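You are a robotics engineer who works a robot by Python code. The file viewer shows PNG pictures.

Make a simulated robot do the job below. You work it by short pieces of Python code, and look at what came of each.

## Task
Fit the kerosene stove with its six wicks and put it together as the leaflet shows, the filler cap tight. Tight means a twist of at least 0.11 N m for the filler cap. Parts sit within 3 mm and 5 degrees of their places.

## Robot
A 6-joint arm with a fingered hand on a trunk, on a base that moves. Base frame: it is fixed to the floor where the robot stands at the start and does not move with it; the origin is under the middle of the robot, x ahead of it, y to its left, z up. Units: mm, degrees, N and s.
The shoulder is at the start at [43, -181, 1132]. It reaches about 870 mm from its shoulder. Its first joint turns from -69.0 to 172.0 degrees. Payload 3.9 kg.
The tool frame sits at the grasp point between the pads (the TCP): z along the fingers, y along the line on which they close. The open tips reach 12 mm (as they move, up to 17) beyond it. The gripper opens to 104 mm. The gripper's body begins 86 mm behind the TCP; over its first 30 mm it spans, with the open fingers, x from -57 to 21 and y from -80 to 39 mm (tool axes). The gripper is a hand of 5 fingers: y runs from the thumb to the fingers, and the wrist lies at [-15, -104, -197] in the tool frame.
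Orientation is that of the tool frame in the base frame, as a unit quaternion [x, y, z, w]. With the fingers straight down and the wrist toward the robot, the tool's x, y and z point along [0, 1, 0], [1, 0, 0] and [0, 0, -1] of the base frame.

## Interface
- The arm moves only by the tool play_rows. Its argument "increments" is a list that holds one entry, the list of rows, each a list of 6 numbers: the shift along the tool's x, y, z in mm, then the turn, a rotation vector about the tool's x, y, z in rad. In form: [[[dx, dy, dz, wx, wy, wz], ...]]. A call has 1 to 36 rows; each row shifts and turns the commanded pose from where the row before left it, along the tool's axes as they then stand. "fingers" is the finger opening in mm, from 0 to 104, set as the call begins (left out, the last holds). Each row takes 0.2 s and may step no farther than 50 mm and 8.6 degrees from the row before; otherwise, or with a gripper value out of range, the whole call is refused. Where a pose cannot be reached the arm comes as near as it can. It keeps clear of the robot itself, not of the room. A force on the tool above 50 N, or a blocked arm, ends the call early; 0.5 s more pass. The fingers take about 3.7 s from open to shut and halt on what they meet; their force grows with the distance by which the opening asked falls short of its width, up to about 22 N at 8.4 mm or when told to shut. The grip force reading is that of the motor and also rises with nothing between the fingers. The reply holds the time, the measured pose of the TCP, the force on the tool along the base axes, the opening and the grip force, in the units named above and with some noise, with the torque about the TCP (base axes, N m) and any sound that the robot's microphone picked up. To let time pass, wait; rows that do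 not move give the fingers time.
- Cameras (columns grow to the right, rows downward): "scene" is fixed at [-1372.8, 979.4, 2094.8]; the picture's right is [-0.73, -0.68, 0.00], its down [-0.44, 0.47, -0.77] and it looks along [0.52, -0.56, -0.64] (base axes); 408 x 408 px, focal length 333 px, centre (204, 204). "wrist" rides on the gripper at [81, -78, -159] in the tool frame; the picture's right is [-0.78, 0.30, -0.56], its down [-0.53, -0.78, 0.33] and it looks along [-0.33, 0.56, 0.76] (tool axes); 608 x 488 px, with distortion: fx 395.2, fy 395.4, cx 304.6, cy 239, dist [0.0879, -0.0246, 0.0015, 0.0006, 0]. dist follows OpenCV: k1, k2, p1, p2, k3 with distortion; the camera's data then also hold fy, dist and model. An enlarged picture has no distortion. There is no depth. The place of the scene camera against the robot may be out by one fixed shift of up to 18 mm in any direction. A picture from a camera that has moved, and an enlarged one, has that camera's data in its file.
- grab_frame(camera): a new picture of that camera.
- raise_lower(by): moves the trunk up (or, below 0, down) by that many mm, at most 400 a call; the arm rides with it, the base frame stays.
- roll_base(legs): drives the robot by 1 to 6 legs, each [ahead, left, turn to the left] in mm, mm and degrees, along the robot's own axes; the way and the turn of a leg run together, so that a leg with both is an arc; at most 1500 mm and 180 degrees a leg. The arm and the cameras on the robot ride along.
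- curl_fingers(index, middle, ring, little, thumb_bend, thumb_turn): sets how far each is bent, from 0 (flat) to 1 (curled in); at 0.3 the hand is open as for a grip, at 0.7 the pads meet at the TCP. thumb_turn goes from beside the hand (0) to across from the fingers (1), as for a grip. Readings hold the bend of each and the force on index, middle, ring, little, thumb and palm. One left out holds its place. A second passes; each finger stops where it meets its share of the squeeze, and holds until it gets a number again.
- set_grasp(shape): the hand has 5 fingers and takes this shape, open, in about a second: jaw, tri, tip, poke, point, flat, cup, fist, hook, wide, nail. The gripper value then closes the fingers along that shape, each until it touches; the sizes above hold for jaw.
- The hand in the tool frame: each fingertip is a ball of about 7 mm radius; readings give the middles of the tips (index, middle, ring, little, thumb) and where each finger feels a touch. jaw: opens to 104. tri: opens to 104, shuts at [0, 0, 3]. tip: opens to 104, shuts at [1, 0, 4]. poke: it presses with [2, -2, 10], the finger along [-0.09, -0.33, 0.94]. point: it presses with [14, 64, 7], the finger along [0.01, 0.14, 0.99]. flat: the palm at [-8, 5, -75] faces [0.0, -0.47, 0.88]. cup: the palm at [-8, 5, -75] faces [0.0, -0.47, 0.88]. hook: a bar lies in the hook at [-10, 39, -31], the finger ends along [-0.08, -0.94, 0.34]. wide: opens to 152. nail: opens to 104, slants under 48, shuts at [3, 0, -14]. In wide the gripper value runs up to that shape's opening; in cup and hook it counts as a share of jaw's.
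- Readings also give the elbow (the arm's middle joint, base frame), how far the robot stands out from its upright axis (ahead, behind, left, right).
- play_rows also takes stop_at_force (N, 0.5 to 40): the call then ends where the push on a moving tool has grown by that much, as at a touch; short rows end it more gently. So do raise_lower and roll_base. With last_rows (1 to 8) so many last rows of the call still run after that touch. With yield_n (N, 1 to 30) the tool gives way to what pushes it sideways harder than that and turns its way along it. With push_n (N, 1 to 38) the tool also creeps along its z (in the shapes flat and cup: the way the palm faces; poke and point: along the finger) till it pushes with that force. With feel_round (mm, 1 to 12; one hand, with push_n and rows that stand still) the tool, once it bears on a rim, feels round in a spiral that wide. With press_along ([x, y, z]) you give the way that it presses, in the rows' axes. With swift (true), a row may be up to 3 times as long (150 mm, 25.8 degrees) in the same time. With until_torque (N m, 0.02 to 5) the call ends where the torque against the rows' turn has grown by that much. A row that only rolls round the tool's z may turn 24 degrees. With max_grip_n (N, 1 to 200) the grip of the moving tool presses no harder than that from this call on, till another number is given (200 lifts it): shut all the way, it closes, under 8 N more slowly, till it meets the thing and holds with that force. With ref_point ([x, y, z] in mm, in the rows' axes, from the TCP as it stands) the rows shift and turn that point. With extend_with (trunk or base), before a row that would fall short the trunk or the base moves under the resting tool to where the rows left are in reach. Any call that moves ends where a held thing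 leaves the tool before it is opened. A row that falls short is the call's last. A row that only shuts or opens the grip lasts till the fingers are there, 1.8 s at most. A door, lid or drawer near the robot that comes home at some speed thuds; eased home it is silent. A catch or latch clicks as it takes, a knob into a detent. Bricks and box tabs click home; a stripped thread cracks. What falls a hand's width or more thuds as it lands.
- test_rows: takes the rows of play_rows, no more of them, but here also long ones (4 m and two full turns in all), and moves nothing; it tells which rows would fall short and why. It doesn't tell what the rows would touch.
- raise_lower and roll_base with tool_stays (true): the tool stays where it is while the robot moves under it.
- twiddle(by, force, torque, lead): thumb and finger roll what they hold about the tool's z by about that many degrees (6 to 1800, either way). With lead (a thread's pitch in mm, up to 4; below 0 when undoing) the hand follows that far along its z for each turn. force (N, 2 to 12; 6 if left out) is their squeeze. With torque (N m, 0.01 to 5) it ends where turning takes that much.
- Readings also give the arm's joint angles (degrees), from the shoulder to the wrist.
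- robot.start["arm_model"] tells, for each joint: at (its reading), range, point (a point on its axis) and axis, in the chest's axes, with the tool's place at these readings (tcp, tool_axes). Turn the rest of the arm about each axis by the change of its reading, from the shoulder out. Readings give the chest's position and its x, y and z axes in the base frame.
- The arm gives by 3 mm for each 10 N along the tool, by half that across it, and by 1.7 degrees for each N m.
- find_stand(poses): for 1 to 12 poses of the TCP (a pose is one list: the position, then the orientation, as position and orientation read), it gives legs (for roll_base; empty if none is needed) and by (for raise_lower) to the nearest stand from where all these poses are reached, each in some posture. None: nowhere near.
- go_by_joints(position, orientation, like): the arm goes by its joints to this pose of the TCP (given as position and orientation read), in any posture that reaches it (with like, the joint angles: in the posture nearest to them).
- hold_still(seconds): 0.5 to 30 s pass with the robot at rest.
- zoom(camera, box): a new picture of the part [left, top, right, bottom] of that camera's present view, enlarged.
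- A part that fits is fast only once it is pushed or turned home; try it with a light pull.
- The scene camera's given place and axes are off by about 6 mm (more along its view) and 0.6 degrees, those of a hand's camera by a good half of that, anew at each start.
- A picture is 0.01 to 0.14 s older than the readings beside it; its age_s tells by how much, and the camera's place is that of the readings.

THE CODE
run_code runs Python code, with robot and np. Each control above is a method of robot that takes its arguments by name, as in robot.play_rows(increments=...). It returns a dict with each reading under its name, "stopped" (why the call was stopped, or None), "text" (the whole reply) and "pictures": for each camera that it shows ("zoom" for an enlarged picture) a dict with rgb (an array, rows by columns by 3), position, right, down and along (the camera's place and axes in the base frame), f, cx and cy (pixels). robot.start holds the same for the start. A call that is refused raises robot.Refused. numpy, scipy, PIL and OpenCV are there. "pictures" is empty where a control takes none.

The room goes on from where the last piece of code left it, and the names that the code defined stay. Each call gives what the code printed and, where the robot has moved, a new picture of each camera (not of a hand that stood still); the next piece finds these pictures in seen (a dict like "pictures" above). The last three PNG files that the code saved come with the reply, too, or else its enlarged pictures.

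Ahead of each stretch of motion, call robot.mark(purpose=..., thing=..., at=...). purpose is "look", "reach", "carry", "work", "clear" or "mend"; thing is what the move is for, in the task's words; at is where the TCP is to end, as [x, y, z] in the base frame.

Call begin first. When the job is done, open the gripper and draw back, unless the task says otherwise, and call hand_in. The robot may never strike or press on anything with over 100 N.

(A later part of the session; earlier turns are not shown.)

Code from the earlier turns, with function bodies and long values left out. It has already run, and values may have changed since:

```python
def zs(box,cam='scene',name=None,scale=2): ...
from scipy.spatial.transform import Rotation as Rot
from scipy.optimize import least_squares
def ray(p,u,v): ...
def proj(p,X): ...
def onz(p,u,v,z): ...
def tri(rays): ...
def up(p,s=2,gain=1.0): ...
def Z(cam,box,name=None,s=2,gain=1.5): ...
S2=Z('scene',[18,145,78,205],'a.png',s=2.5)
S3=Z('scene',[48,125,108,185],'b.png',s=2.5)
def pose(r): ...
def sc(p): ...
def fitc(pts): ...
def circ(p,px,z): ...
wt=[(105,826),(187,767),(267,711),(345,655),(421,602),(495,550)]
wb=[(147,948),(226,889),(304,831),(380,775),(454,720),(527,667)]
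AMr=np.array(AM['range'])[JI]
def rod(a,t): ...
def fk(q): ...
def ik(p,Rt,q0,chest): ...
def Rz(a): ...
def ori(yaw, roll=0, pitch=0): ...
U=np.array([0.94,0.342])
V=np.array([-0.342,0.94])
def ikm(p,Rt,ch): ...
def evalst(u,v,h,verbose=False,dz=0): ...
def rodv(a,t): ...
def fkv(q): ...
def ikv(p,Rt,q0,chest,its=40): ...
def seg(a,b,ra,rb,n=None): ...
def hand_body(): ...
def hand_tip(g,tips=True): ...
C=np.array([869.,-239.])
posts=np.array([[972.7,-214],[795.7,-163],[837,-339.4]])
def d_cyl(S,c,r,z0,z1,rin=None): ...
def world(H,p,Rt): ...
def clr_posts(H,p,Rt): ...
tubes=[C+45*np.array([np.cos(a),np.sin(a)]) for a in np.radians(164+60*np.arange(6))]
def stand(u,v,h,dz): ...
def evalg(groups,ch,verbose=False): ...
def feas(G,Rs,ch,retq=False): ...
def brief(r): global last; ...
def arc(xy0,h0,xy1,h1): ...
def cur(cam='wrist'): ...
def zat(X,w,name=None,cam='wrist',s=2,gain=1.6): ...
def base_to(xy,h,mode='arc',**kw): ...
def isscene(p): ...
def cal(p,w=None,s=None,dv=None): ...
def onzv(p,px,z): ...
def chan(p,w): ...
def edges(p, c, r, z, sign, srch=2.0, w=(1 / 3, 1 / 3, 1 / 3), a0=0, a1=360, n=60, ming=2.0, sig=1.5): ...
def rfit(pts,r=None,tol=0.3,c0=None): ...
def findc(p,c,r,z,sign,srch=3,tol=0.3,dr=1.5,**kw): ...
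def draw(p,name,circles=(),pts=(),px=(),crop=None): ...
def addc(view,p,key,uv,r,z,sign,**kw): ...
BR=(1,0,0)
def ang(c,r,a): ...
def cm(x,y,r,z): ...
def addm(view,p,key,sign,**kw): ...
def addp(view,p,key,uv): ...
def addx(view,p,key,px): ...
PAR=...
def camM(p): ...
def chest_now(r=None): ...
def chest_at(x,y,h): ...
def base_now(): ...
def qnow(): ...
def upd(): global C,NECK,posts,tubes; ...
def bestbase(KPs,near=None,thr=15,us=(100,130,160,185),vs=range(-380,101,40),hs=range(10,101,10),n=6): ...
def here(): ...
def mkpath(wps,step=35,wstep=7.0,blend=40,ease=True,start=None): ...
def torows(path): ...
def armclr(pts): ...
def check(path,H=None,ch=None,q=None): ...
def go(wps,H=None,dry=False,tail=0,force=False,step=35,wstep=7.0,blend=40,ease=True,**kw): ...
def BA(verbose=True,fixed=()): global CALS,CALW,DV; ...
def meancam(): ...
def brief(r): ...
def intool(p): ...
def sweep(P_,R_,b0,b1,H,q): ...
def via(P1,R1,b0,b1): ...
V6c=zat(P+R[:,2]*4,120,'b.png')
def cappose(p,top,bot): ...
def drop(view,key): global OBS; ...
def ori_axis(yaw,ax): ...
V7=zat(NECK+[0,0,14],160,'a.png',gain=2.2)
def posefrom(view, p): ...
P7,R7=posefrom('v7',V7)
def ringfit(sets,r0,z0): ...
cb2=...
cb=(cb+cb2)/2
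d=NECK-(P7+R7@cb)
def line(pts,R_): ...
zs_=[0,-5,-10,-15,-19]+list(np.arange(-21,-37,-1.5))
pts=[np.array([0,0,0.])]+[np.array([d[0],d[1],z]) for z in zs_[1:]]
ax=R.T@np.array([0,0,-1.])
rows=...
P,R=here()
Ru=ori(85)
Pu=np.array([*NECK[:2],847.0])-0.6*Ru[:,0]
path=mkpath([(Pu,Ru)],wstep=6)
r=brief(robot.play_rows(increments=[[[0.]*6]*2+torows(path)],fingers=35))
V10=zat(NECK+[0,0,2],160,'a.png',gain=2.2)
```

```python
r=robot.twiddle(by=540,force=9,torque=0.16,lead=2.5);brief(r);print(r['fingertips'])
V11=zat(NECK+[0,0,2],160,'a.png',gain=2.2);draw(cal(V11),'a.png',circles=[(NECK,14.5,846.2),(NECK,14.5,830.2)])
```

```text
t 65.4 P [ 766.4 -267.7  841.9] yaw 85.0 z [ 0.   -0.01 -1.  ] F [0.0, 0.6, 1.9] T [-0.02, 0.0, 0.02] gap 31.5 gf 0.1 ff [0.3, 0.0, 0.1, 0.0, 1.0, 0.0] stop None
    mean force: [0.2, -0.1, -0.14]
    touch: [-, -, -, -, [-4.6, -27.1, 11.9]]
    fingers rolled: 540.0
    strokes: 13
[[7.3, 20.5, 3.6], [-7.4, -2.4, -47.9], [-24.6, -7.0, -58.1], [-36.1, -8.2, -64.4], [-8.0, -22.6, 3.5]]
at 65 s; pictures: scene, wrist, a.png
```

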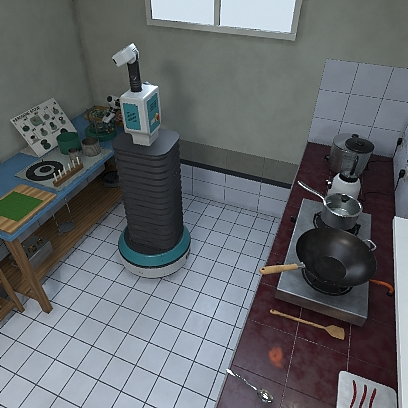

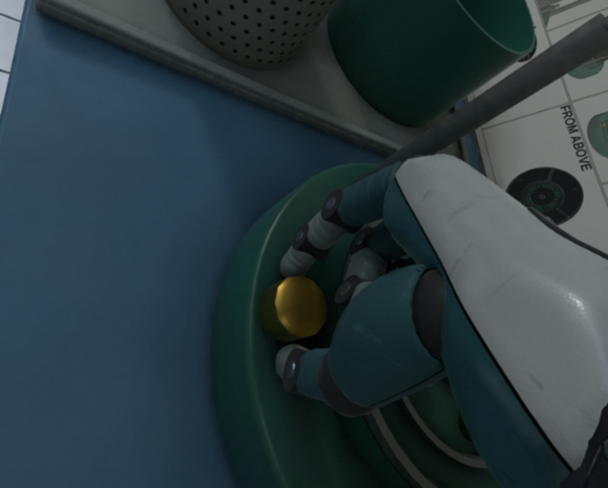

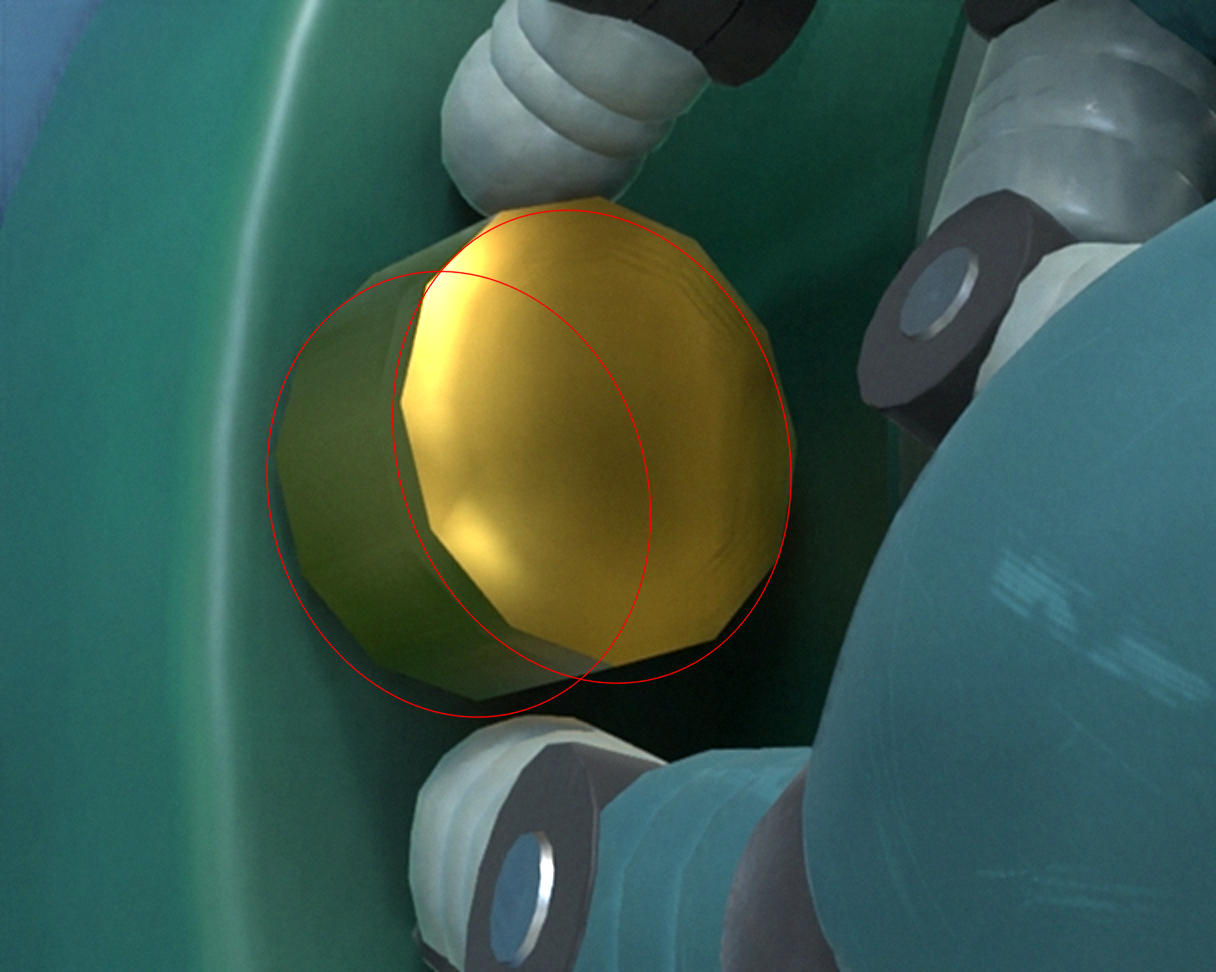

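```python
def cappose2(p,top,bot):
    q=intool(p)
    def pts(x):
        M=Rot.from_rotvec(x[3:]).as_matrix()
        return [np.array([14.53*np.cos(np.radians(a)),14.53*np.sin(np.radians(a)),z])@M.T+x[:3] for a,z in [(45+30*k,-16) for k in top]+[(45+30*k,0) for k in bot]],M
    uv=np.array(list(top.values())+list(bot.values()),float)
    s=least_squares(lambda x:(proj(q,pts(x)[0])-uv).ravel(),[0,0,12,0,0,0]);M=pts(s.x)[1]
    print('cap bottom centre',s.x[:3],'dev',np.degrees(s.x[3:]),'rms',np.sqrt((s.fun**2).mean()));return s.x
cappose2(V10,{0:(566,199),1:(668,204),2:(757,265),3:(817,363),4:(831,480),5:(801,584),6:(724,652),7:(617,657),8:(516,598),9:(450,489),10:(439,361),11:(481,256)},{10:(315,421),9:(323,540),8:(383,640)})
cappose2(V11,{0:(499,211),1:(599,196),2:(695,239),3:(767,330),4:(797,445),5:(782,558),6:(717,640),7:(615,667),8:(510,627),9:(431,529),10:(401,402),11:(426,286)},{10:(277,457),9:(301,576),8:(376,666),7:(478,700),0:(373,275)})
```

```text
cap bottom centre [ 0.93 -1.35 11.71] dev [ 0.36 -0.52  1.28] rms 1.349118864355616
cap bottom centre [ 1.28 -1.   10.73] dev [-0.2  -0.23 -8.47] rms 1.099526583317003
at 65 s; pictures: none, as the robot has not moved
```

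```python
r=brief(robot.play_rows(increments=[[[0.3,-0.4,-1.5,0,0,0]]*2]))
r=robot.twiddle(by=400,force=9,torque=0.16,lead=1.8);brief(r);print(r['fingertips'])
V12=zat(NECK+[0,0,2],160,'a.png',gain=2.2)
```

```text
t 66.4 P [ 765.9 -269.6  845.7] yaw 85.0 z [-0. -0. -1.] F [-0.1, 0.3, -0.1] T [0.0, 0.0, 0.02] gap 34.5 gf 0.1 ff [0.1, 0.0, 0.0, 0.0, 0.0, 0.0] stop None
    joints allow a turn about the tool's z of: [220.0, -40.0]
t 95.0 P [ 766.7 -268.3  842.5] yaw 85.0 z [ 0. -0. -1.] F [0.6, 0.3, 0.3] T [0.0, 0.02, 0.01] gap 28.7 gf 0.0 ff [0.0, 0.1, 0.0, 0.0, 0.0, 0.0] stop None
    mean force: [-0.18, -0.78, 0.09]
    fingers rolled: 403.0
    strokes: 13
[[8.7, 22.6, 4.3], [-7.2, -1.9, -51.0], [-24.9, -6.8, -59.0], [-37.1, -6.8, -66.2], [-8.0, -20.6, 3.4]]
at 95 s; pictures: scene, wrist, a.png
```

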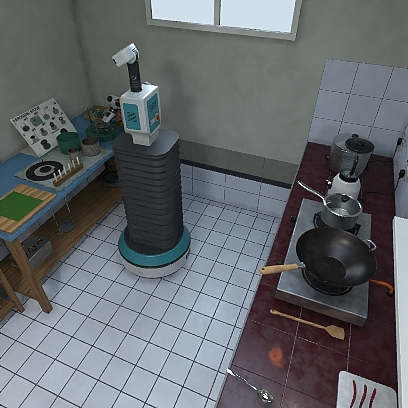

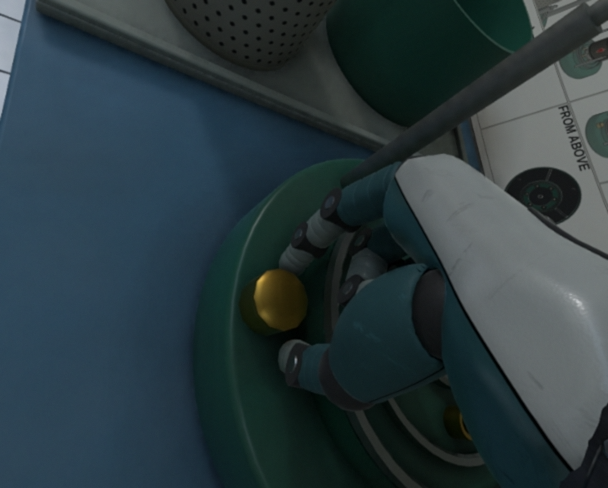

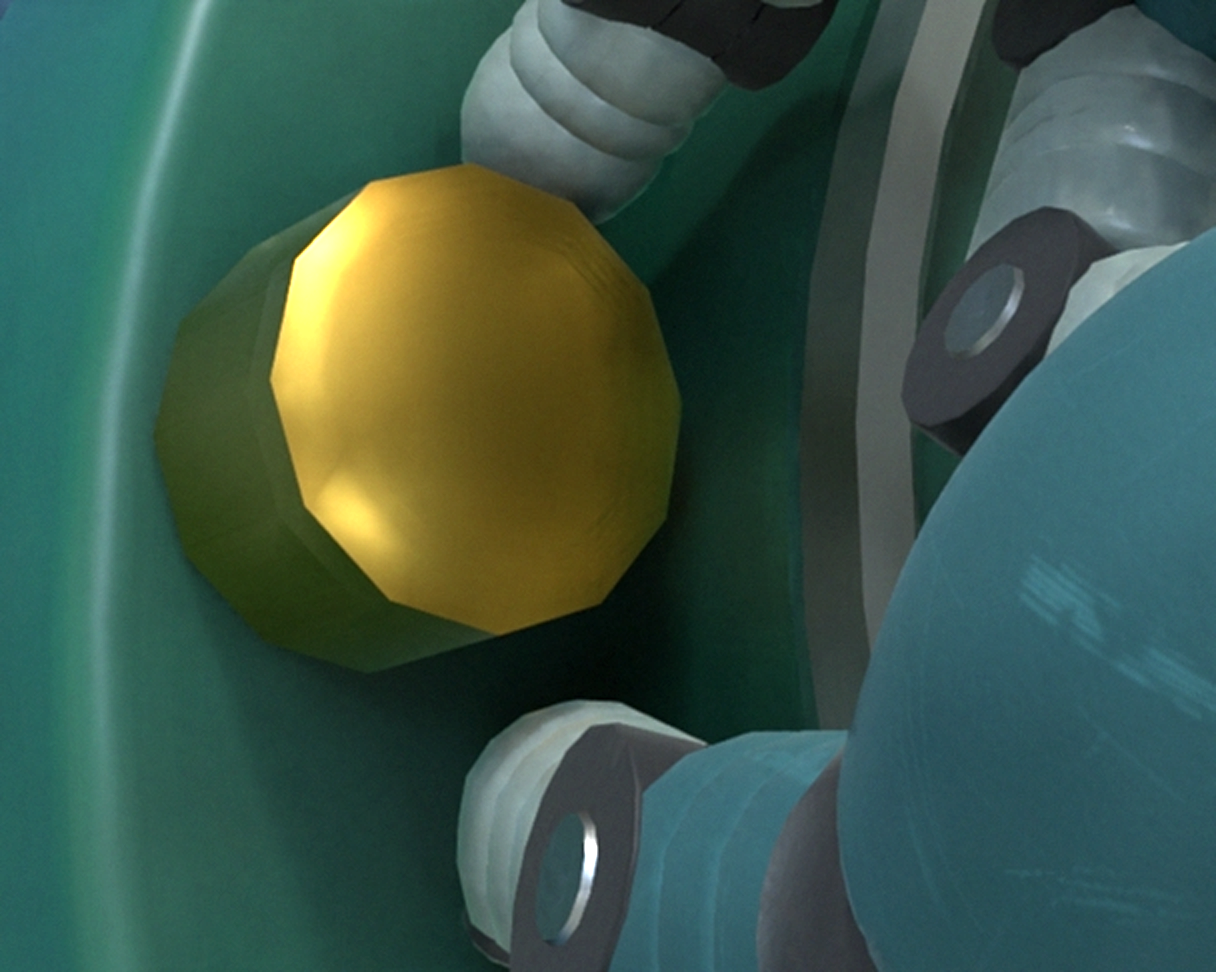

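```python
x12=cappose2(V12,{0:(369,182),1:(471,163),2:(571,202),3:(649,289),4:(682,404),5:(668,518),6:(602,603),7:(497,635),8:(389,600),9:(304,503),10:(271,378),11:(295,260)},{10:(154,436),9:(183,554),8:(263,642),7:(369,673),0:(251,250),11:(180,324)})
P,R=here();print(P+R@x12[:3])
S12=Z('scene',[76,100,124,148],'b.png',s=2.5)
draw(cal(S12),'b.png',pts=[[*c,PAR['zp']] for c in posts]+[[*c,PAR['zt']] for c in tubes])
V12p=Z('wrist',[490,0,608,95],'a.png',gain=2.2);draw(cal(V12p),'a.png',pts=[[*c,PAR['zp']] for c in posts])
V12r=Z('wrist',[340,370,487,488],'c.png',gain=2.5)
```

```text
cap bottom centre [10.62 -1.7  13.53] dev [ -0.03  -0.22 -10.99] rms 0.9691192266072067
[ 755.99 -269.11  828.95]
at 95 s; pictures: b.png, a.png, c.png
```

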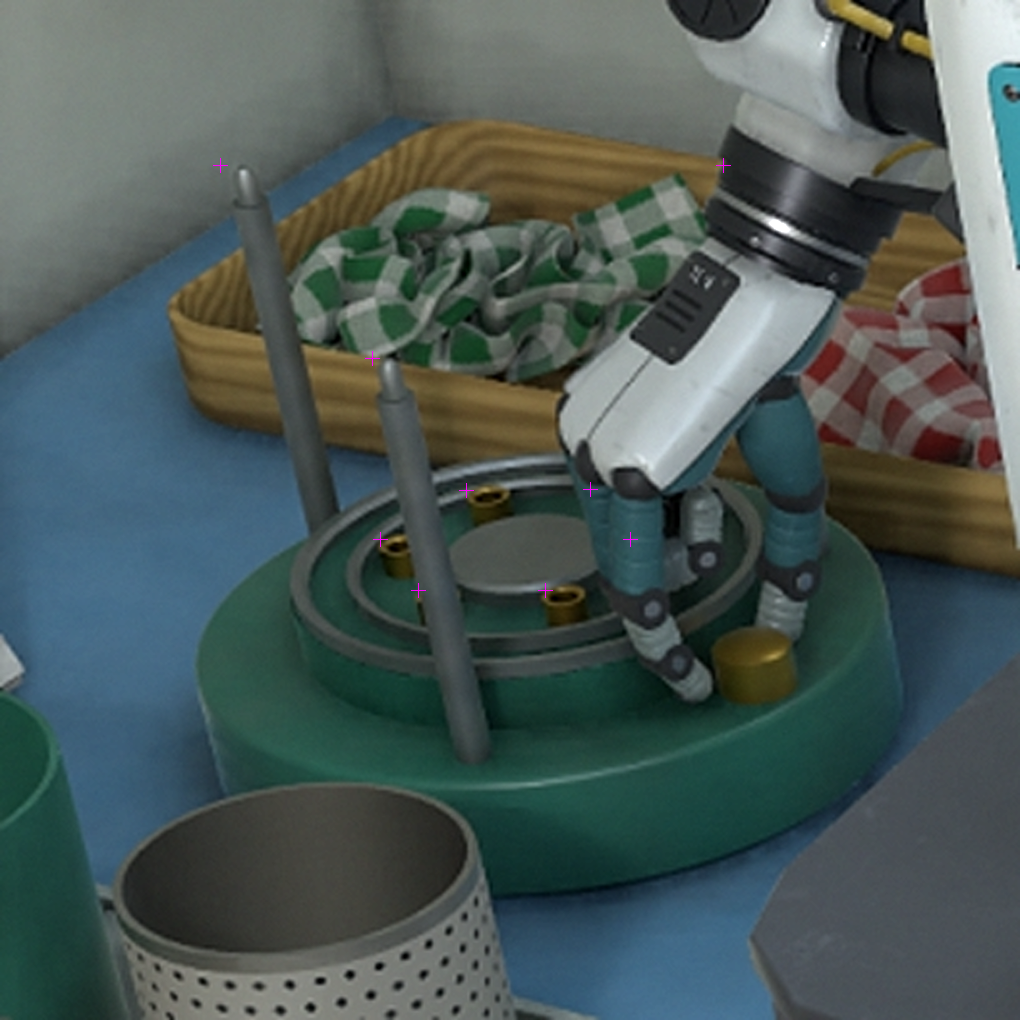

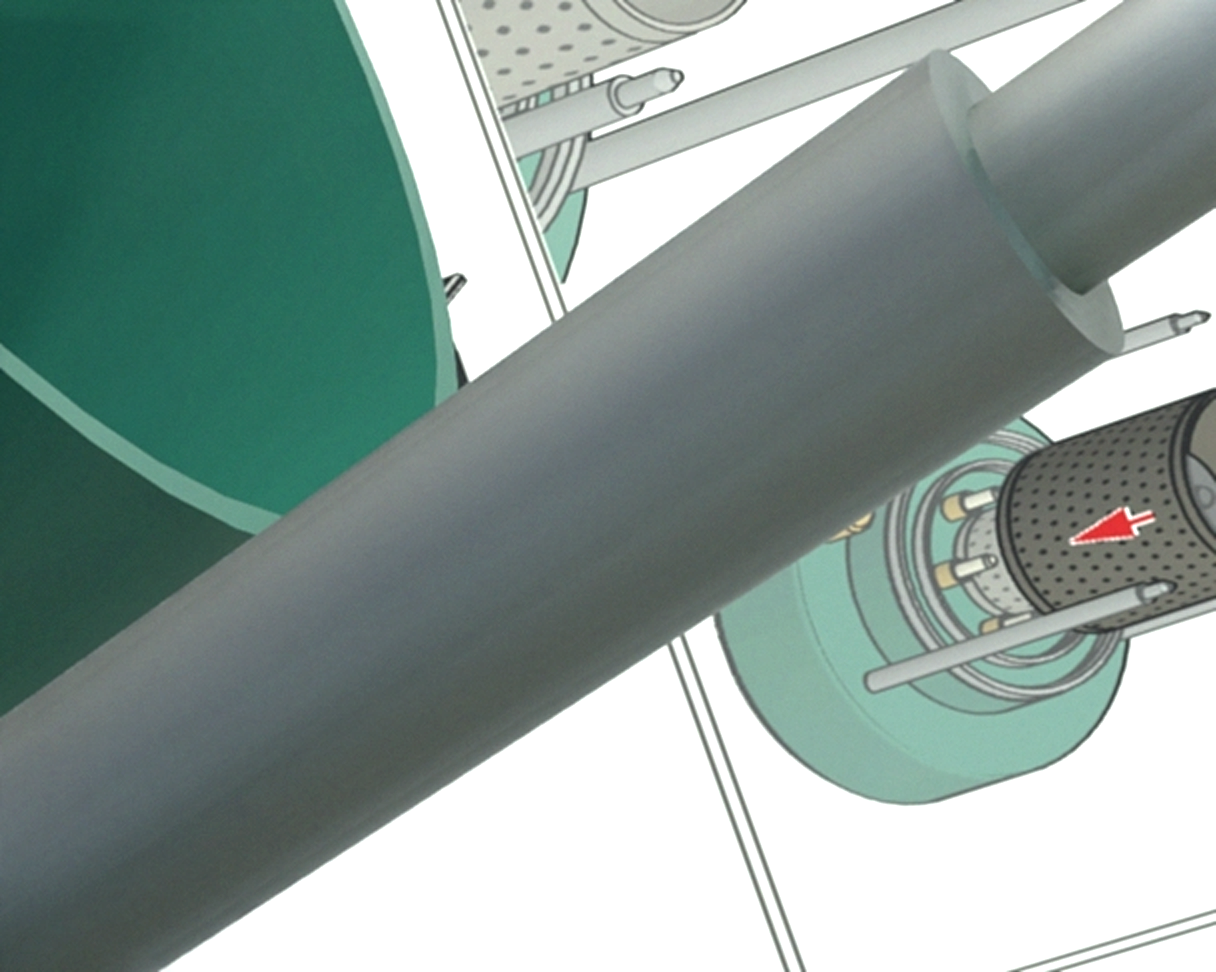

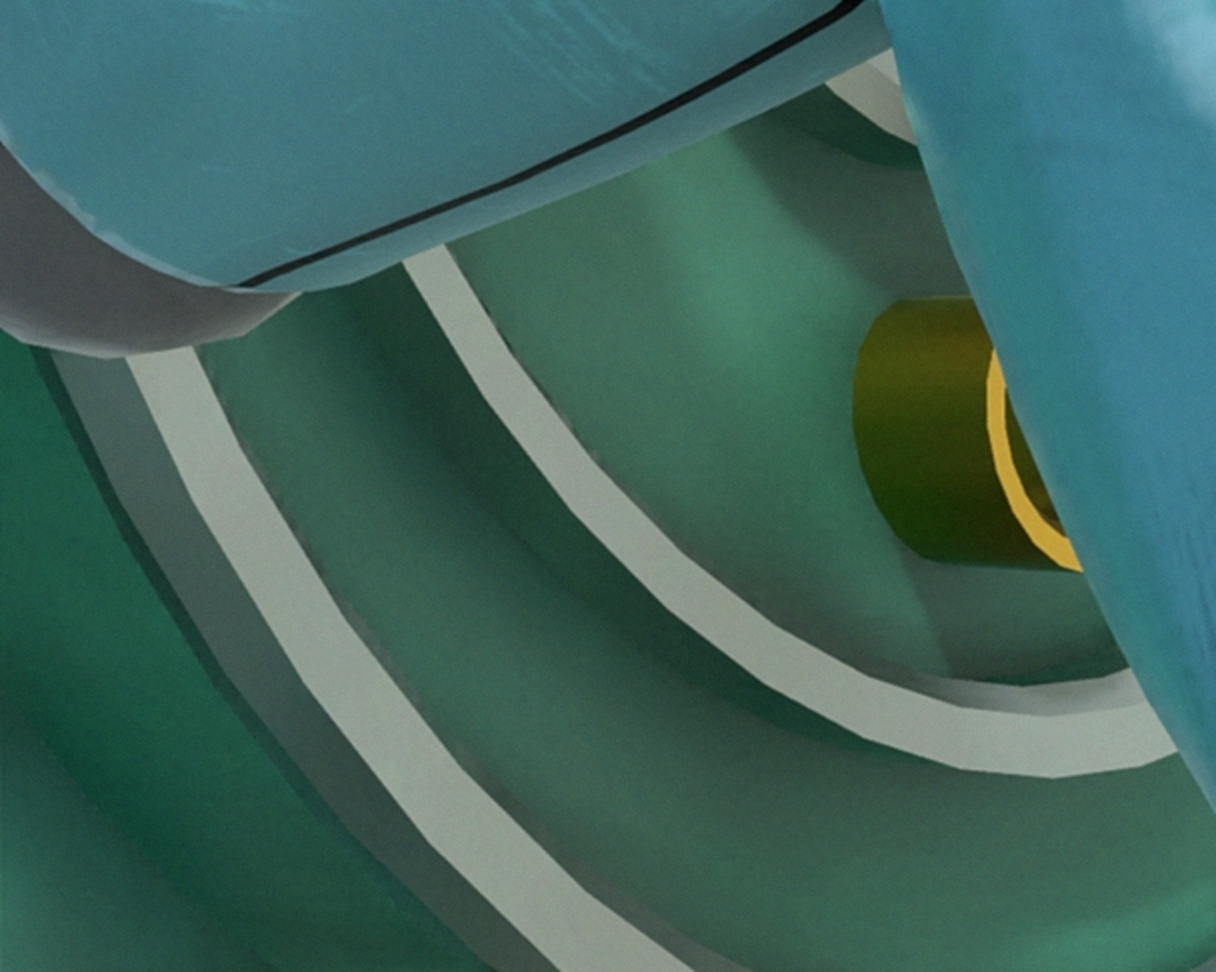

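```python
PAR0=dict(PAR)
STV=np.array([PAR['Cx'],PAR['Cy'],PAR['phi']])
def setstove(s):
    global STV,C,posts,tubes,NECK
    STV=np.array(s,float);C=STV[:2].copy();tubes=[ang(C,46,STV[2]+60*i) for i in range(6)];posts=np.array([ang(C,105,STV[2]-30+120*i) for i in range(3)]);NECK=np.r_[ang(C,106.05,STV[2]+30),842.1]
def upd(): pass
q=cal(S12);A_=onz(q,389,362,PAR['zp']);B_=onz(q,246,170,PAR['zp']);capw=(P+R@x12[:3])
s=least_squares(lambda s:np.r_[ang(s,105,s[2]-30)-A_[:2],ang(s,105,s[2]+210)-B_[:2],2*(ang(s,106.05,s[2]+30)-capw[:2])],STV);setstove(s.x);print(s.x,s.fun)
Rt_=ori(96,12);Pt=np.array([*capw[:2],839.7])-3.2*Rt_[:,2]-0.5*Rt_[:,0]
path=mkpath([(Pt,Rt_)],wstep=5);assert check(path,hand_tip(38))
r=brief(robot.play_rows(increments=[[[0.]*6]+torows(path)],fingers=38));print(r['fingertips'],Pt)
V13=zat([*capw[:2],840],160,'a.png',gain=2.2)
```

```text
[ 859.3  -245.69  162.87] [-0.79  1.14  1.1  -0.31 -0.15 -0.41]
rows 6 margin 29 sing 82 err 0.3 arm (20, 'p1') hand (15.3, 'posts') q [ 18.  37.  82.  70. -81. -80.]
t 97.0 P [ 753.  -270.   842.7] yaw 96.0 z [ 0.2   0.02 -0.98] F [-0.4, 0.1, -0.4] T [0.02, 0.0, -0.02] gap 37.9 gf 0.1 ff [0.0, 0.1, 0.0, 0.1, 0.1, 0.1] stop None
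    joints allow a turn about the tool's z of: [230.0, -60.0]
[[0.3, 25.5, 4.2], [-7.4, -4.1, -46.2], [-24.7, -7.4, -54.6], [-37.0, -7.7, -62.2], [-0.1, -26.9, 3.0]] [ 755.82 -269.13  842.93]
at 97 s; pictures: scene, wrist, a.png
```

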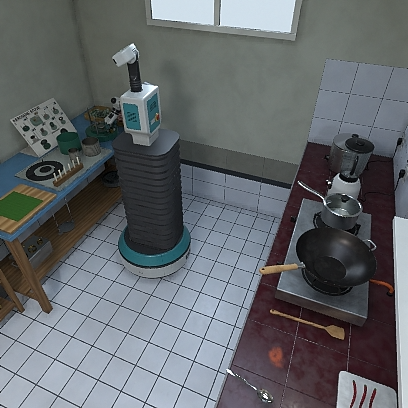

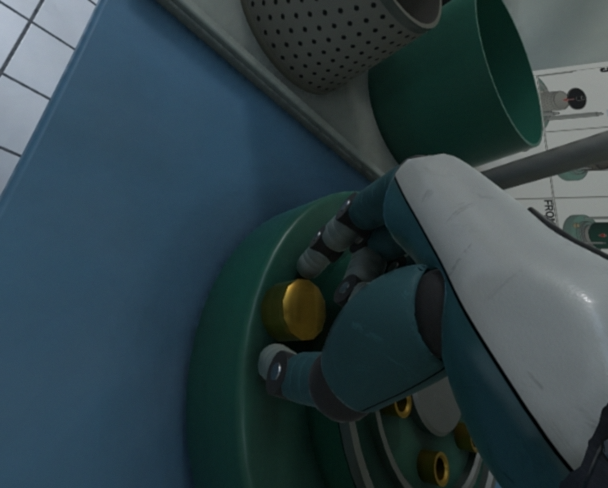

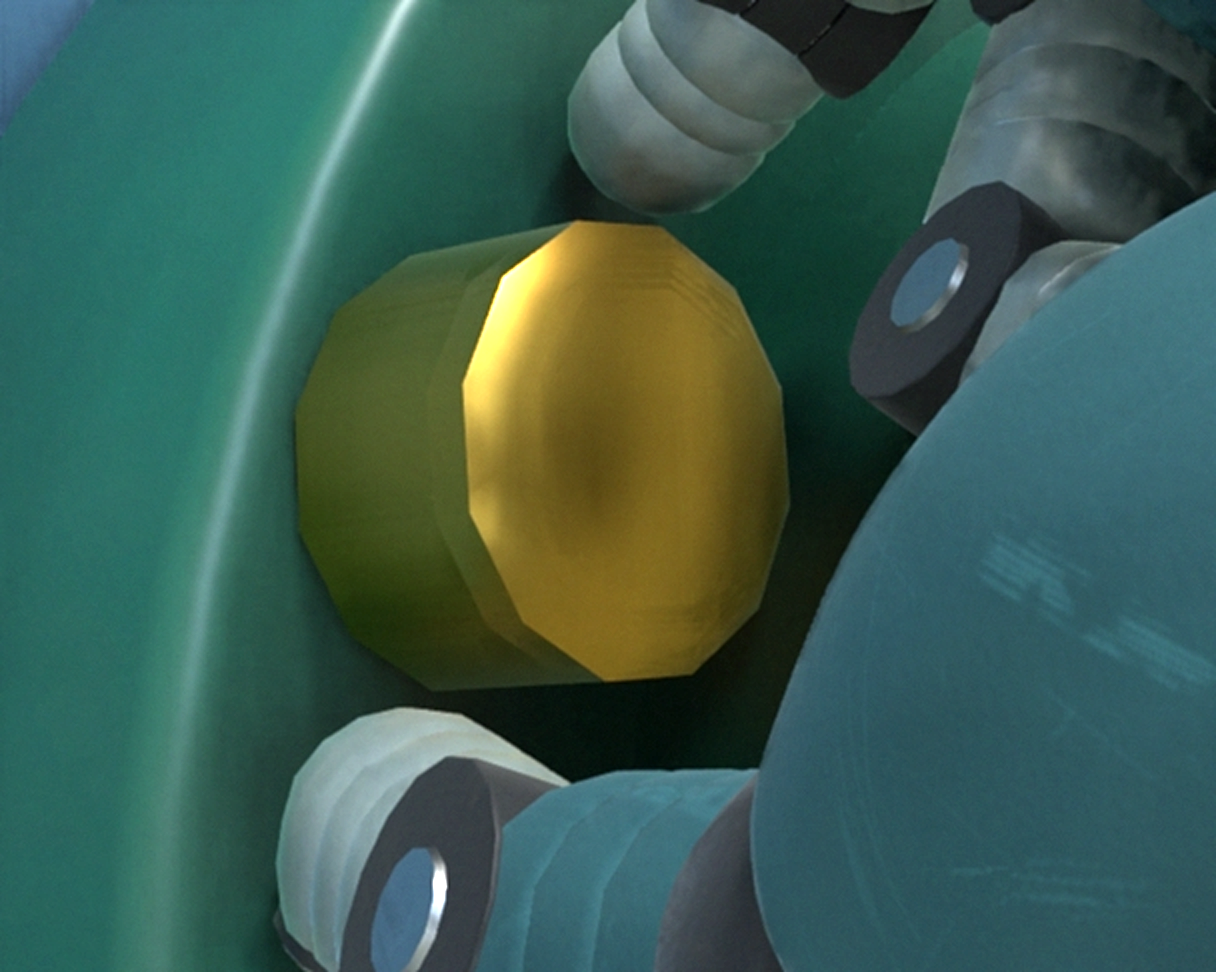

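```python
x13=cappose2(V13,{0:(577,221),1:(661,226),2:(734,287),3:(781,387),4:(790,504),5:(758,608),6:(693,675),7:(606,681),8:(522,622),9:(470,513),10:(463,383),11:(501,277)},{10:(296,414),9:(300,534),8:(353,636),7:(434,690),0:(411,256),11:(335,311)})
M=Rot.from_rotvec(x13[3:]).as_matrix();print('axis at pad height',x13[:3]-M[:,2]*(x13[2]-3.2)/M[2,2])
V13t=Z('wrist',[350,380,485,488],'c.png',gain=2.2)
def campose_from_tubes(p,ids,zs=None):
    out=[]
    q=cal(p)
    for i in ids:
        try:
            c,rr,px=findc(q,tubes[i],7.83,PAR['zt'],-1,srch=2,w=BR,dr=0.3,tol=0.15);print(i,c,c-tubes[i],round(rr,2),len(px));out.append((i,px))
        except Exception as e: print(i,'fail')
    return out
o=campose_from_tubes(V13t,[1,2]);print(V13['position']-pose(last)[1]@meancam()[0],meancam())
```

```text
cap bottom centre [ 0.55  0.18 13.43] dev [-0.34 11.59 -0.12] rms 0.875417176547073
axis at pad height [-1.55  0.12  3.2 ]
1 [ 824.85 -277.45] [-0.73 -0.46] 7.76 33
2 [ 868.76 -290.7 ] [-0.79 -0.16] 7.78 60
[ 753.45 -269.79  842.89] (array([  81.86,  -78.09, -157.97]), array([[-0.78, -0.53, -0.33],
       [ 0.3 , -0.78,  0.56],
       [-0.56,  0.33,  0.76]]), array([0.66, 0.89, 0.66]), array([0.11, 0.08, 0.09]))
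at 97 s; pictures: c.png
```

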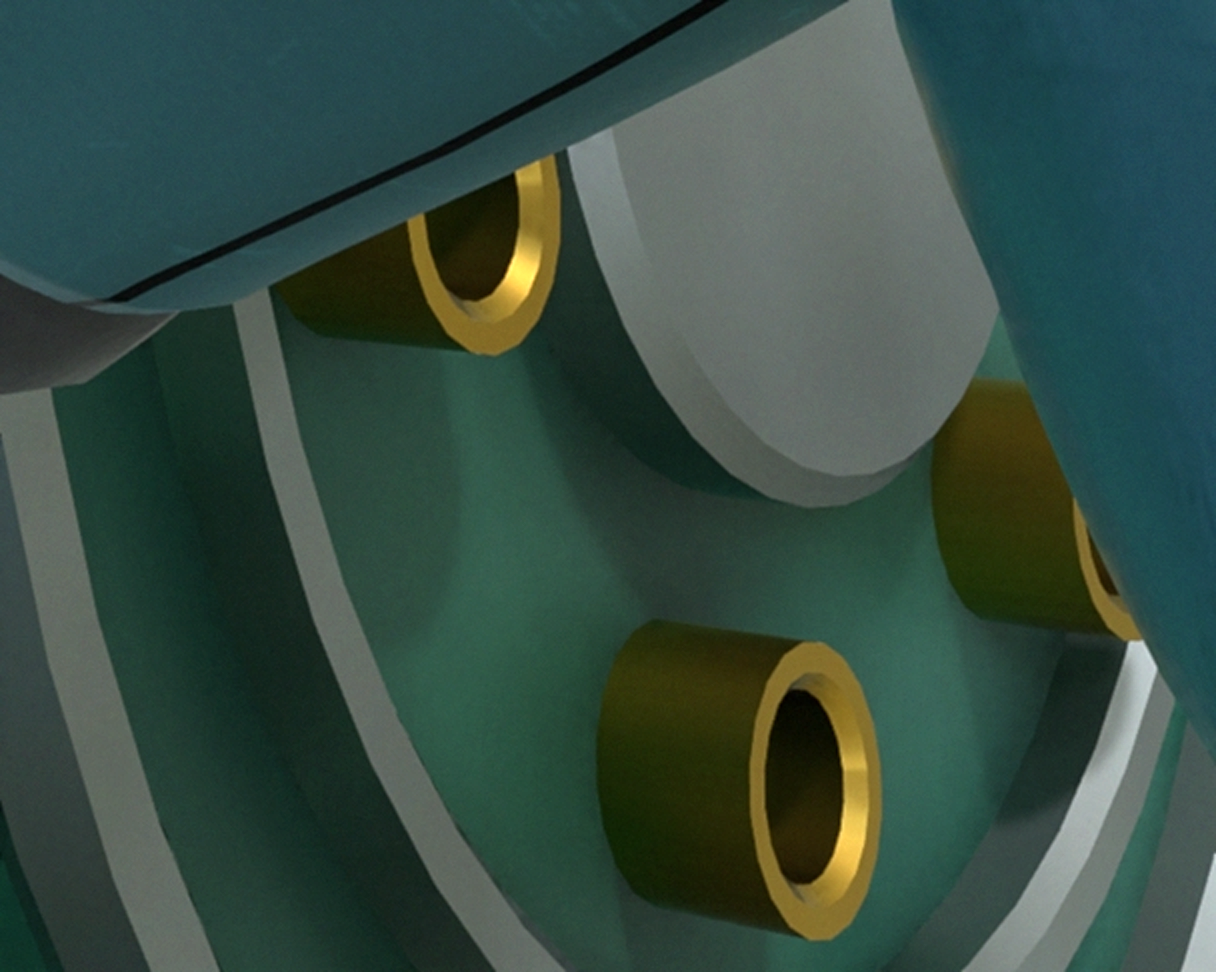

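```python
r=brief(robot.play_rows(increments=[[[-2.3,0,0.4,0,0,0],[0.]*6]+[[0.]*6]*5],fingers=0,max_grip_n=21));print(r['fingertips'])
P,R=here();ax=R.T@np.array([0,0,-1.])
rows=[[float(x) for x in np.r_[ax*0.02,ax*np.radians(1.2)]] for i in range(24)]
r=brief(robot.play_rows(increments=[rows],ref_point=[0.7,0,3.2],until_torque=0.16));print(r['fingertips'])
V14=zat([*capw[:2],840],160,'a.png',gain=2.2)
```

```text
t 98.9 P [ 756.9 -268.8  842.7] yaw 96.0 z [ 0.2   0.02 -0.98] F [0.3, -0.8, 0.2] T [0.03, -0.01, 0.0] gap 21.0 gf 20.6 ff [19.4, 0.0, 0.0, 0.0, 19.8, 0.0] stop None
    mean force: [0.36, -0.11, 0.1]
    touch: [[0.1, 13.4, 3.9], -, -, -, [0.3, -15.2, 2.8]]
    joints allow a turn about the tool's z of: [230.0, -60.0]
[[0.4, 17.0, 3.6], [-8.1, -2.9, -57.0], [-24.9, -5.6, -64.7], [-36.2, -6.9, -69.4], [-0.1, -19.2, 2.6]]
t 101.7 P [ 756.7 -268.5  842.7] yaw 87.6 z [ 0.2  -0.01 -0.98] F [-0.2, -0.2, -0.1] T [0.02, 0.01, 0.15] gap 21.1 gf 21.2 ff [20.5, 0.0, 0.0, 0.1, 20.9, 0.0] stop stopped in row 8: the torque grew by the amount asked; the commanded pose is now the measured one
    touch: [[0.6, 13.5, 4.0], -, -, -, [-0.3, -14.3, 2.7]]
    joints allow a turn about the tool's z of: [220.0, -70.0]
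    stopped in row 8: the torque grew by the amount asked; the commanded pose is now the measured one
[[0.2, 16.7, 3.0], [-7.9, -2.1, -58.9], [-24.5, -3.5, -64.8], [-37.0, -5.6, -71.2], [-1.1, -19.8, 2.5]]
at 102 s; pictures: scene, wrist, a.png
```

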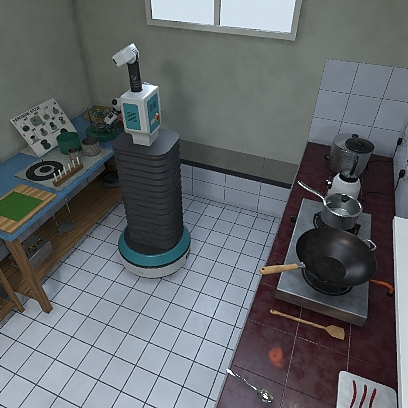

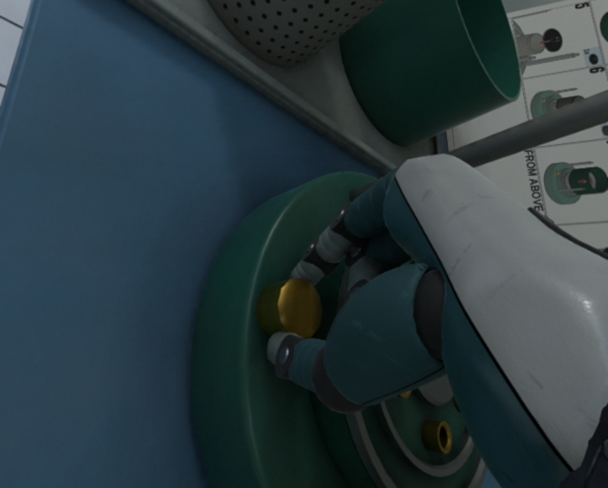

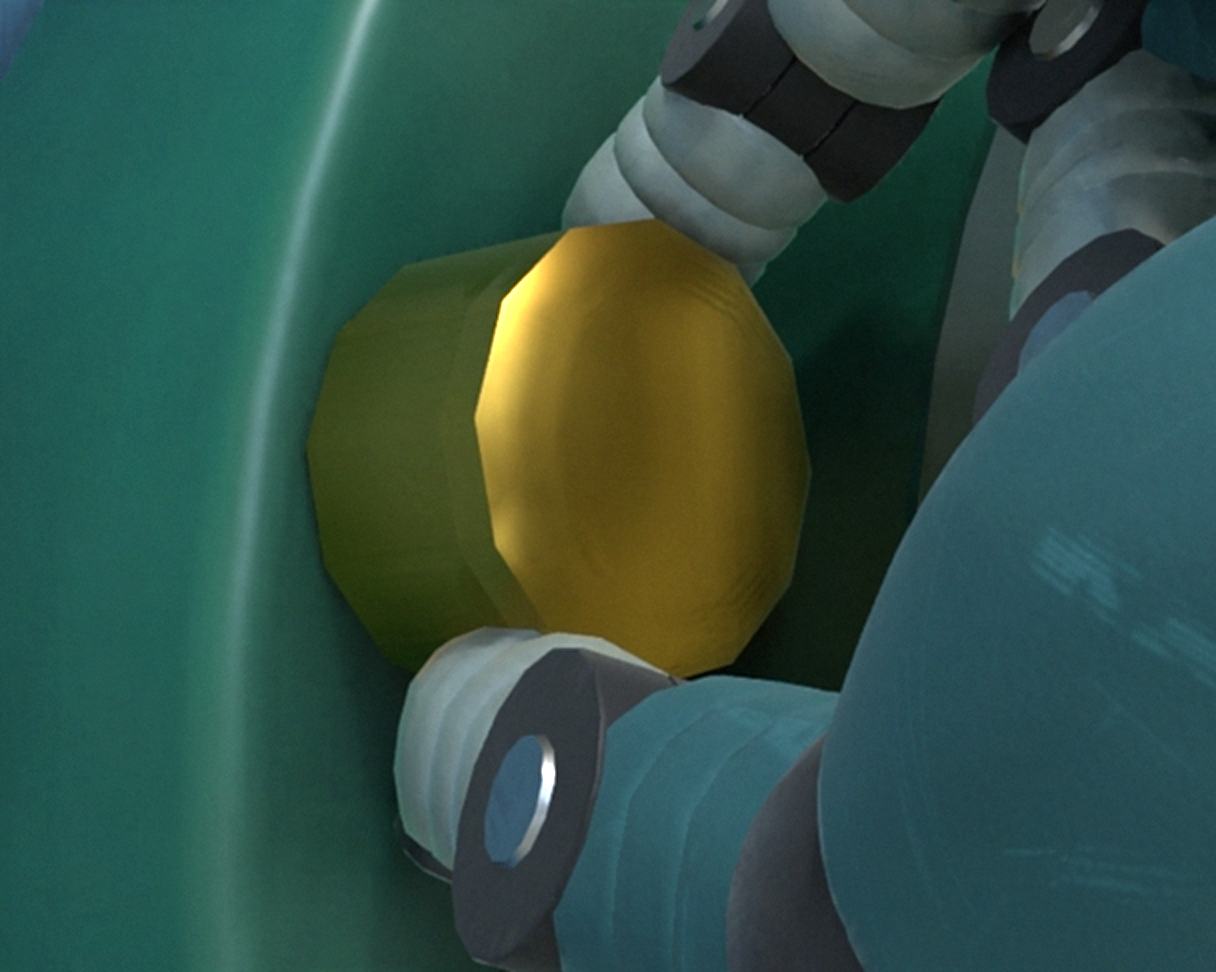

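```python
x14=cappose2(V14,{0:(567,229),1:(656,219),2:(736,266),3:(792,359),4:(811,474),5:(791,586),6:(733,664),9:(495,544),10:(475,418),11:(503,300)},{10:(306,452),9:(323,567),8:(386,660),0:(403,267),11:(337,334)})
V14t=Z('wrist',[350,380,485,488],None,gain=2.2);o=campose_from_tubes(V14t,[2])
q=cal(S3)
b0_=onz(cal(S2),673,718,PAR['ztray']);zb=tri([(b0_,np.array([0,0,1.])),ray(cal(S2),648,645)])[0][2];print('block top',zb)
wk=[]
for a,b in zip(wt,wb):
    B=onz(q,*b,zb);wk.append(B[:2]);print(B,tri([(B,np.array([0,0,1.])),ray(q,*a)]))
Sw=zat([520,245,850],50,'a.png',cam='scene')
```

```text
cap bottom centre [ 3.23 -1.06 12.71] dev [-0.45 11.64 -8.04] rms 1.4766298657456927
2 [ 871.44 -290.09] [1.89 0.44] 7.86 60
block top 821.5539365063997
[489.25 339.82 821.55] (array([489.27, 339.88, 877.02]), [0.06843856680573879, 0.06843856680562647])
[502.55 300.33 821.55] (array([502.5 , 300.19, 877.2 ]), [0.14729007829029286, 0.1472900782901521])
[515.9  260.34 821.55] (array([515.86, 260.24, 876.64]), [0.10590938944840587, 0.1059093894484228])
[528.94 220.49 821.55] (array([528.87, 220.32, 876.92]), [0.1874112051631884, 0.1874112051632716])
[542.28 180.47 821.55] (array([542.21, 180.3 , 876.34]), [0.18122548488904988, 0.18122548488914475])
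[554.99 140.42 821.55] (array([554.96, 140.36, 876.26]), [0.06130627799190039, 0.06130627799191899])
at 102 s; pictures: a.png
```

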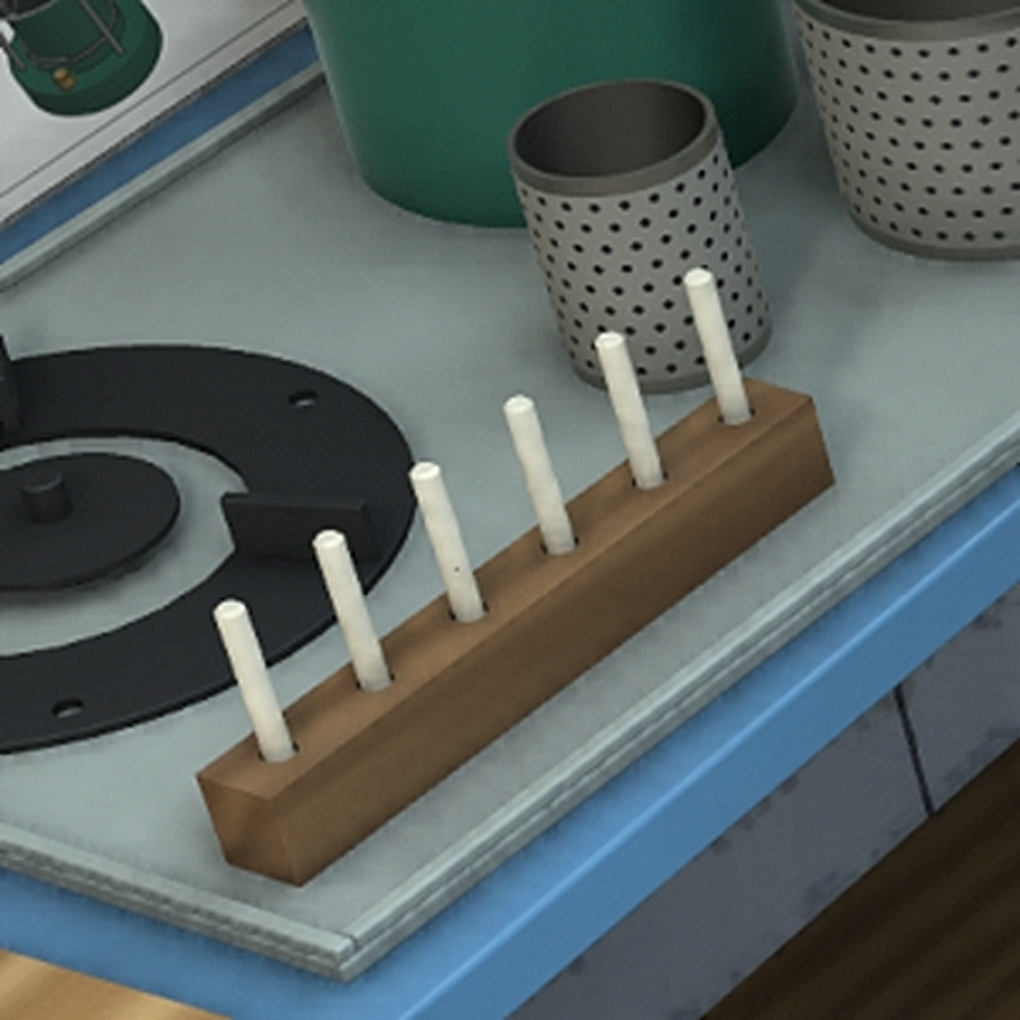

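```python
setstove([859.8,-245.6,162.9])
H=hand_tip(20);ya=np.arange(-50,121,10);print('        ',ya)
for i,t in enumerate(tubes):
    for ro in (0,7,14): print(i,'%2d'%ro,np.array([min(clr_posts(H,[*t,z],ori(a,ro)) for z in (872,900,930,960)) for a in ya]).astype(int))
cands=np.array([(*(U*u+V*v),h,u,v) for u in (70,110,150,185) for v in range(-360,161,40) for h in range(10,91,5)])
def standscore(KPs):
    G=np.array([k[0] for k in KPs],float);Rs=np.array([k[1] for k in KPs])
    GG=np.vstack([(G-[*c[:2],0])@Rz(c[2]) for c in cands]);RR=np.vstack([Rz(-c[2])@Rs for c in cands])
    q,e,s,_=ikv(GG,RR,[25,25,90,20,-75,0],chest_at(0,0,0),its=25);mg=np.minimum(q-AMr[:,0],AMr[:,1]-q).min(1)
    return np.where((e<1)&(q[:,4]<0)&(q[:,1]<80),np.minimum(mg,s/4),-1).reshape(len(cands),-1).min(1)
WS={(i,a):standscore([((*wk[i],874),ori(a,5)),((*wk[i],975),ori(a,5))]) for i in (5,3,0) for a in (40,60,80,100)}
TS={(i,a,ro):standscore([((*tubes[i],872),ori(a,ro)),((*tubes[i],975),ori(a,ro))]) for i,a,ro in [(5,60,0),(5,90,0),(0,40,0),(4,5,0),(3,30,0),(1,25,14),(2,25,14)]}
Dm=np.hypot(np.linalg.norm(cands[:,None,:2]-cands[None,:,:2],axis=2),5*(cands[:,None,2]-cands[None,:,2]))
for kt,ts in TS.items():
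    for i in (5,3,0):
        best=None
        for a in (40,60,80,100):
            D_=Dm+1e4*((WS[i,a]<9)[:,None]|(ts<9)[None,:]);k=np.unravel_index(D_.argmin(),D_.shape)
            if best is None or D_[k]<best[0]:best=(D_[k],a,cands[k[0],[3,4,2]],cands[k[1],[3,4,2]])
        print(kt,i,round(best[0]),*best[1:])
```

```text
[-50 -40 -30 -20 -10   0  10  20  30  40  50  60  70  80  90 100 110 120]
0  0 [ 6 11 17 23 28 32 36 38 38 36 32 28 21 17 17 20 21 21]
0  7 [ 0  1  4  9 14 18 23 26 26 25 22 19 17 17 19 18 20 21]
0 14 [ 0 -3 -6 -4  0  5 10 13 15 14 12 10 10 14 17 19 15 15]
1  0 [ 7  0 -2  0  2  4  3  0 -3 -4 -3 -1  1  2  3  3  7 12]
1  7 [ 7  2  2  7 14 16 16 14 11  8  6  5  4  5  3  2  0  1]
1 14 [ 8  7  9  9  9 19 26 29 26 23 19 16 12  9  6  2  0 -4]
2  0 [ 2  4  3  1 -2 -4 -3 -1  1  2  3  3  6 11 17 23 28 32]
2  7 [13 16 16 15 11  8  7  5  4  5  3  3  0  1  4  9 14 18]
2 14 [19 23 26 21  2 -3  3 16 12  9  7  2  0 -3 -6 -4  0  5]
3  0 [38 36 32 28 25 23 21 20 18 17 19 13  7  0 -2  0  2  4]
3  7 [26 25 21 19 17 17 11 12 21 21 18 14  7  2  2  7 14 16]
3 14 [15 14 11 10 11 14  0 -3  6 21 18 13  8  7  9  9  9 19]
4  0 [21 17 17 20 21 21 19 14  8  0 -2  0  2  4  3  1 -2 -4]
4  7 [17 17 19 18 20 21 18 14  8  2  2  7 13 16 16 15 11  8]
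4 14 [10 14 17 19 15 15 18 14  8  7  8 13 19 23 26 21  2 -3]
5  0 [ 1  2  3  3  7 12 18 24 29 33 37 39 38 36 32 28 25 23]
5  7 [ 4  5  3  2  0  1  4  9 14 19 23 26 26 25 21 19 17 17]
5 14 [12  9  6  2  0 -4 -6 -4  0  5 10 13 15 14 11 10 11 14]
(5, 60, 0) 5 0 60 [ 70. -80.  45.] [ 70. -80.  45.]
(5, 60, 0) 3 25 80 [ 70. -80.  50.] [ 70. -80.  45.]
(5, 60, 0) 0 47 100 [ 70. -40.  50.] [ 70. -80.  45.]
(5, 90, 0) 5 0 100 [  70. -280.   55.] [  70. -280.   55.]
(5, 90, 0) 3 25 100 [  70. -280.   60.] [  70. -280.   55.]
(5, 90, 0) 0 64 100 [  70. -240.   65.] [  70. -280.   55.]
(0, 40, 0) 5 0 40 [110.  40.  35.] [110.  40.  35.]
(0, 40, 0) 3 25 60 [110.  40.  40.] [110.  40.  35.]
(0, 40, 0) 0 75 100 [ 70. -40.  50.] [ 70. -40.  35.]
(4, 5, 0) 5 0 40 [ 70. -40.  45.] [ 70. -40.  45.]
(4, 5, 0) 3 0 80 [ 70. -40.  45.] [ 70. -40.  45.]
(4, 5, 0) 0 25 100 [ 70. -40.  50.] [ 70. -40.  45.]
(3, 30, 0) 5 0 80 [  70. -120.   45.] [  70. -120.   45.]
(3, 30, 0) 3 25 100 [  70. -160.   50.] [  70. -160.   45.]
(3, 30, 0) 0 64 100 [ 70. -80.  55.] [  70. -120.   45.]
(1, 25, 14) 5 0 40 [70. 40. 35.] [70. 40. 35.]
(1, 25, 14) 3 0 80 [70. 40. 35.] [70. 40. 35.]
(1, 25, 14) 0 64 80 [70. 80. 45.] [70. 40. 35.]
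(2, 25, 14) 5 0 60 [ 70. -40.  40.] [ 70. -40.  40.]
(2, 25, 14) 3 25 80 [ 70. -40.  45.] [ 70. -40.  40.]
(2, 25, 14) 0 50 100 [ 70. -40.  50.] [ 70. -40.  40.]
at 102 s; pictures: none, as the robot has not moved
```

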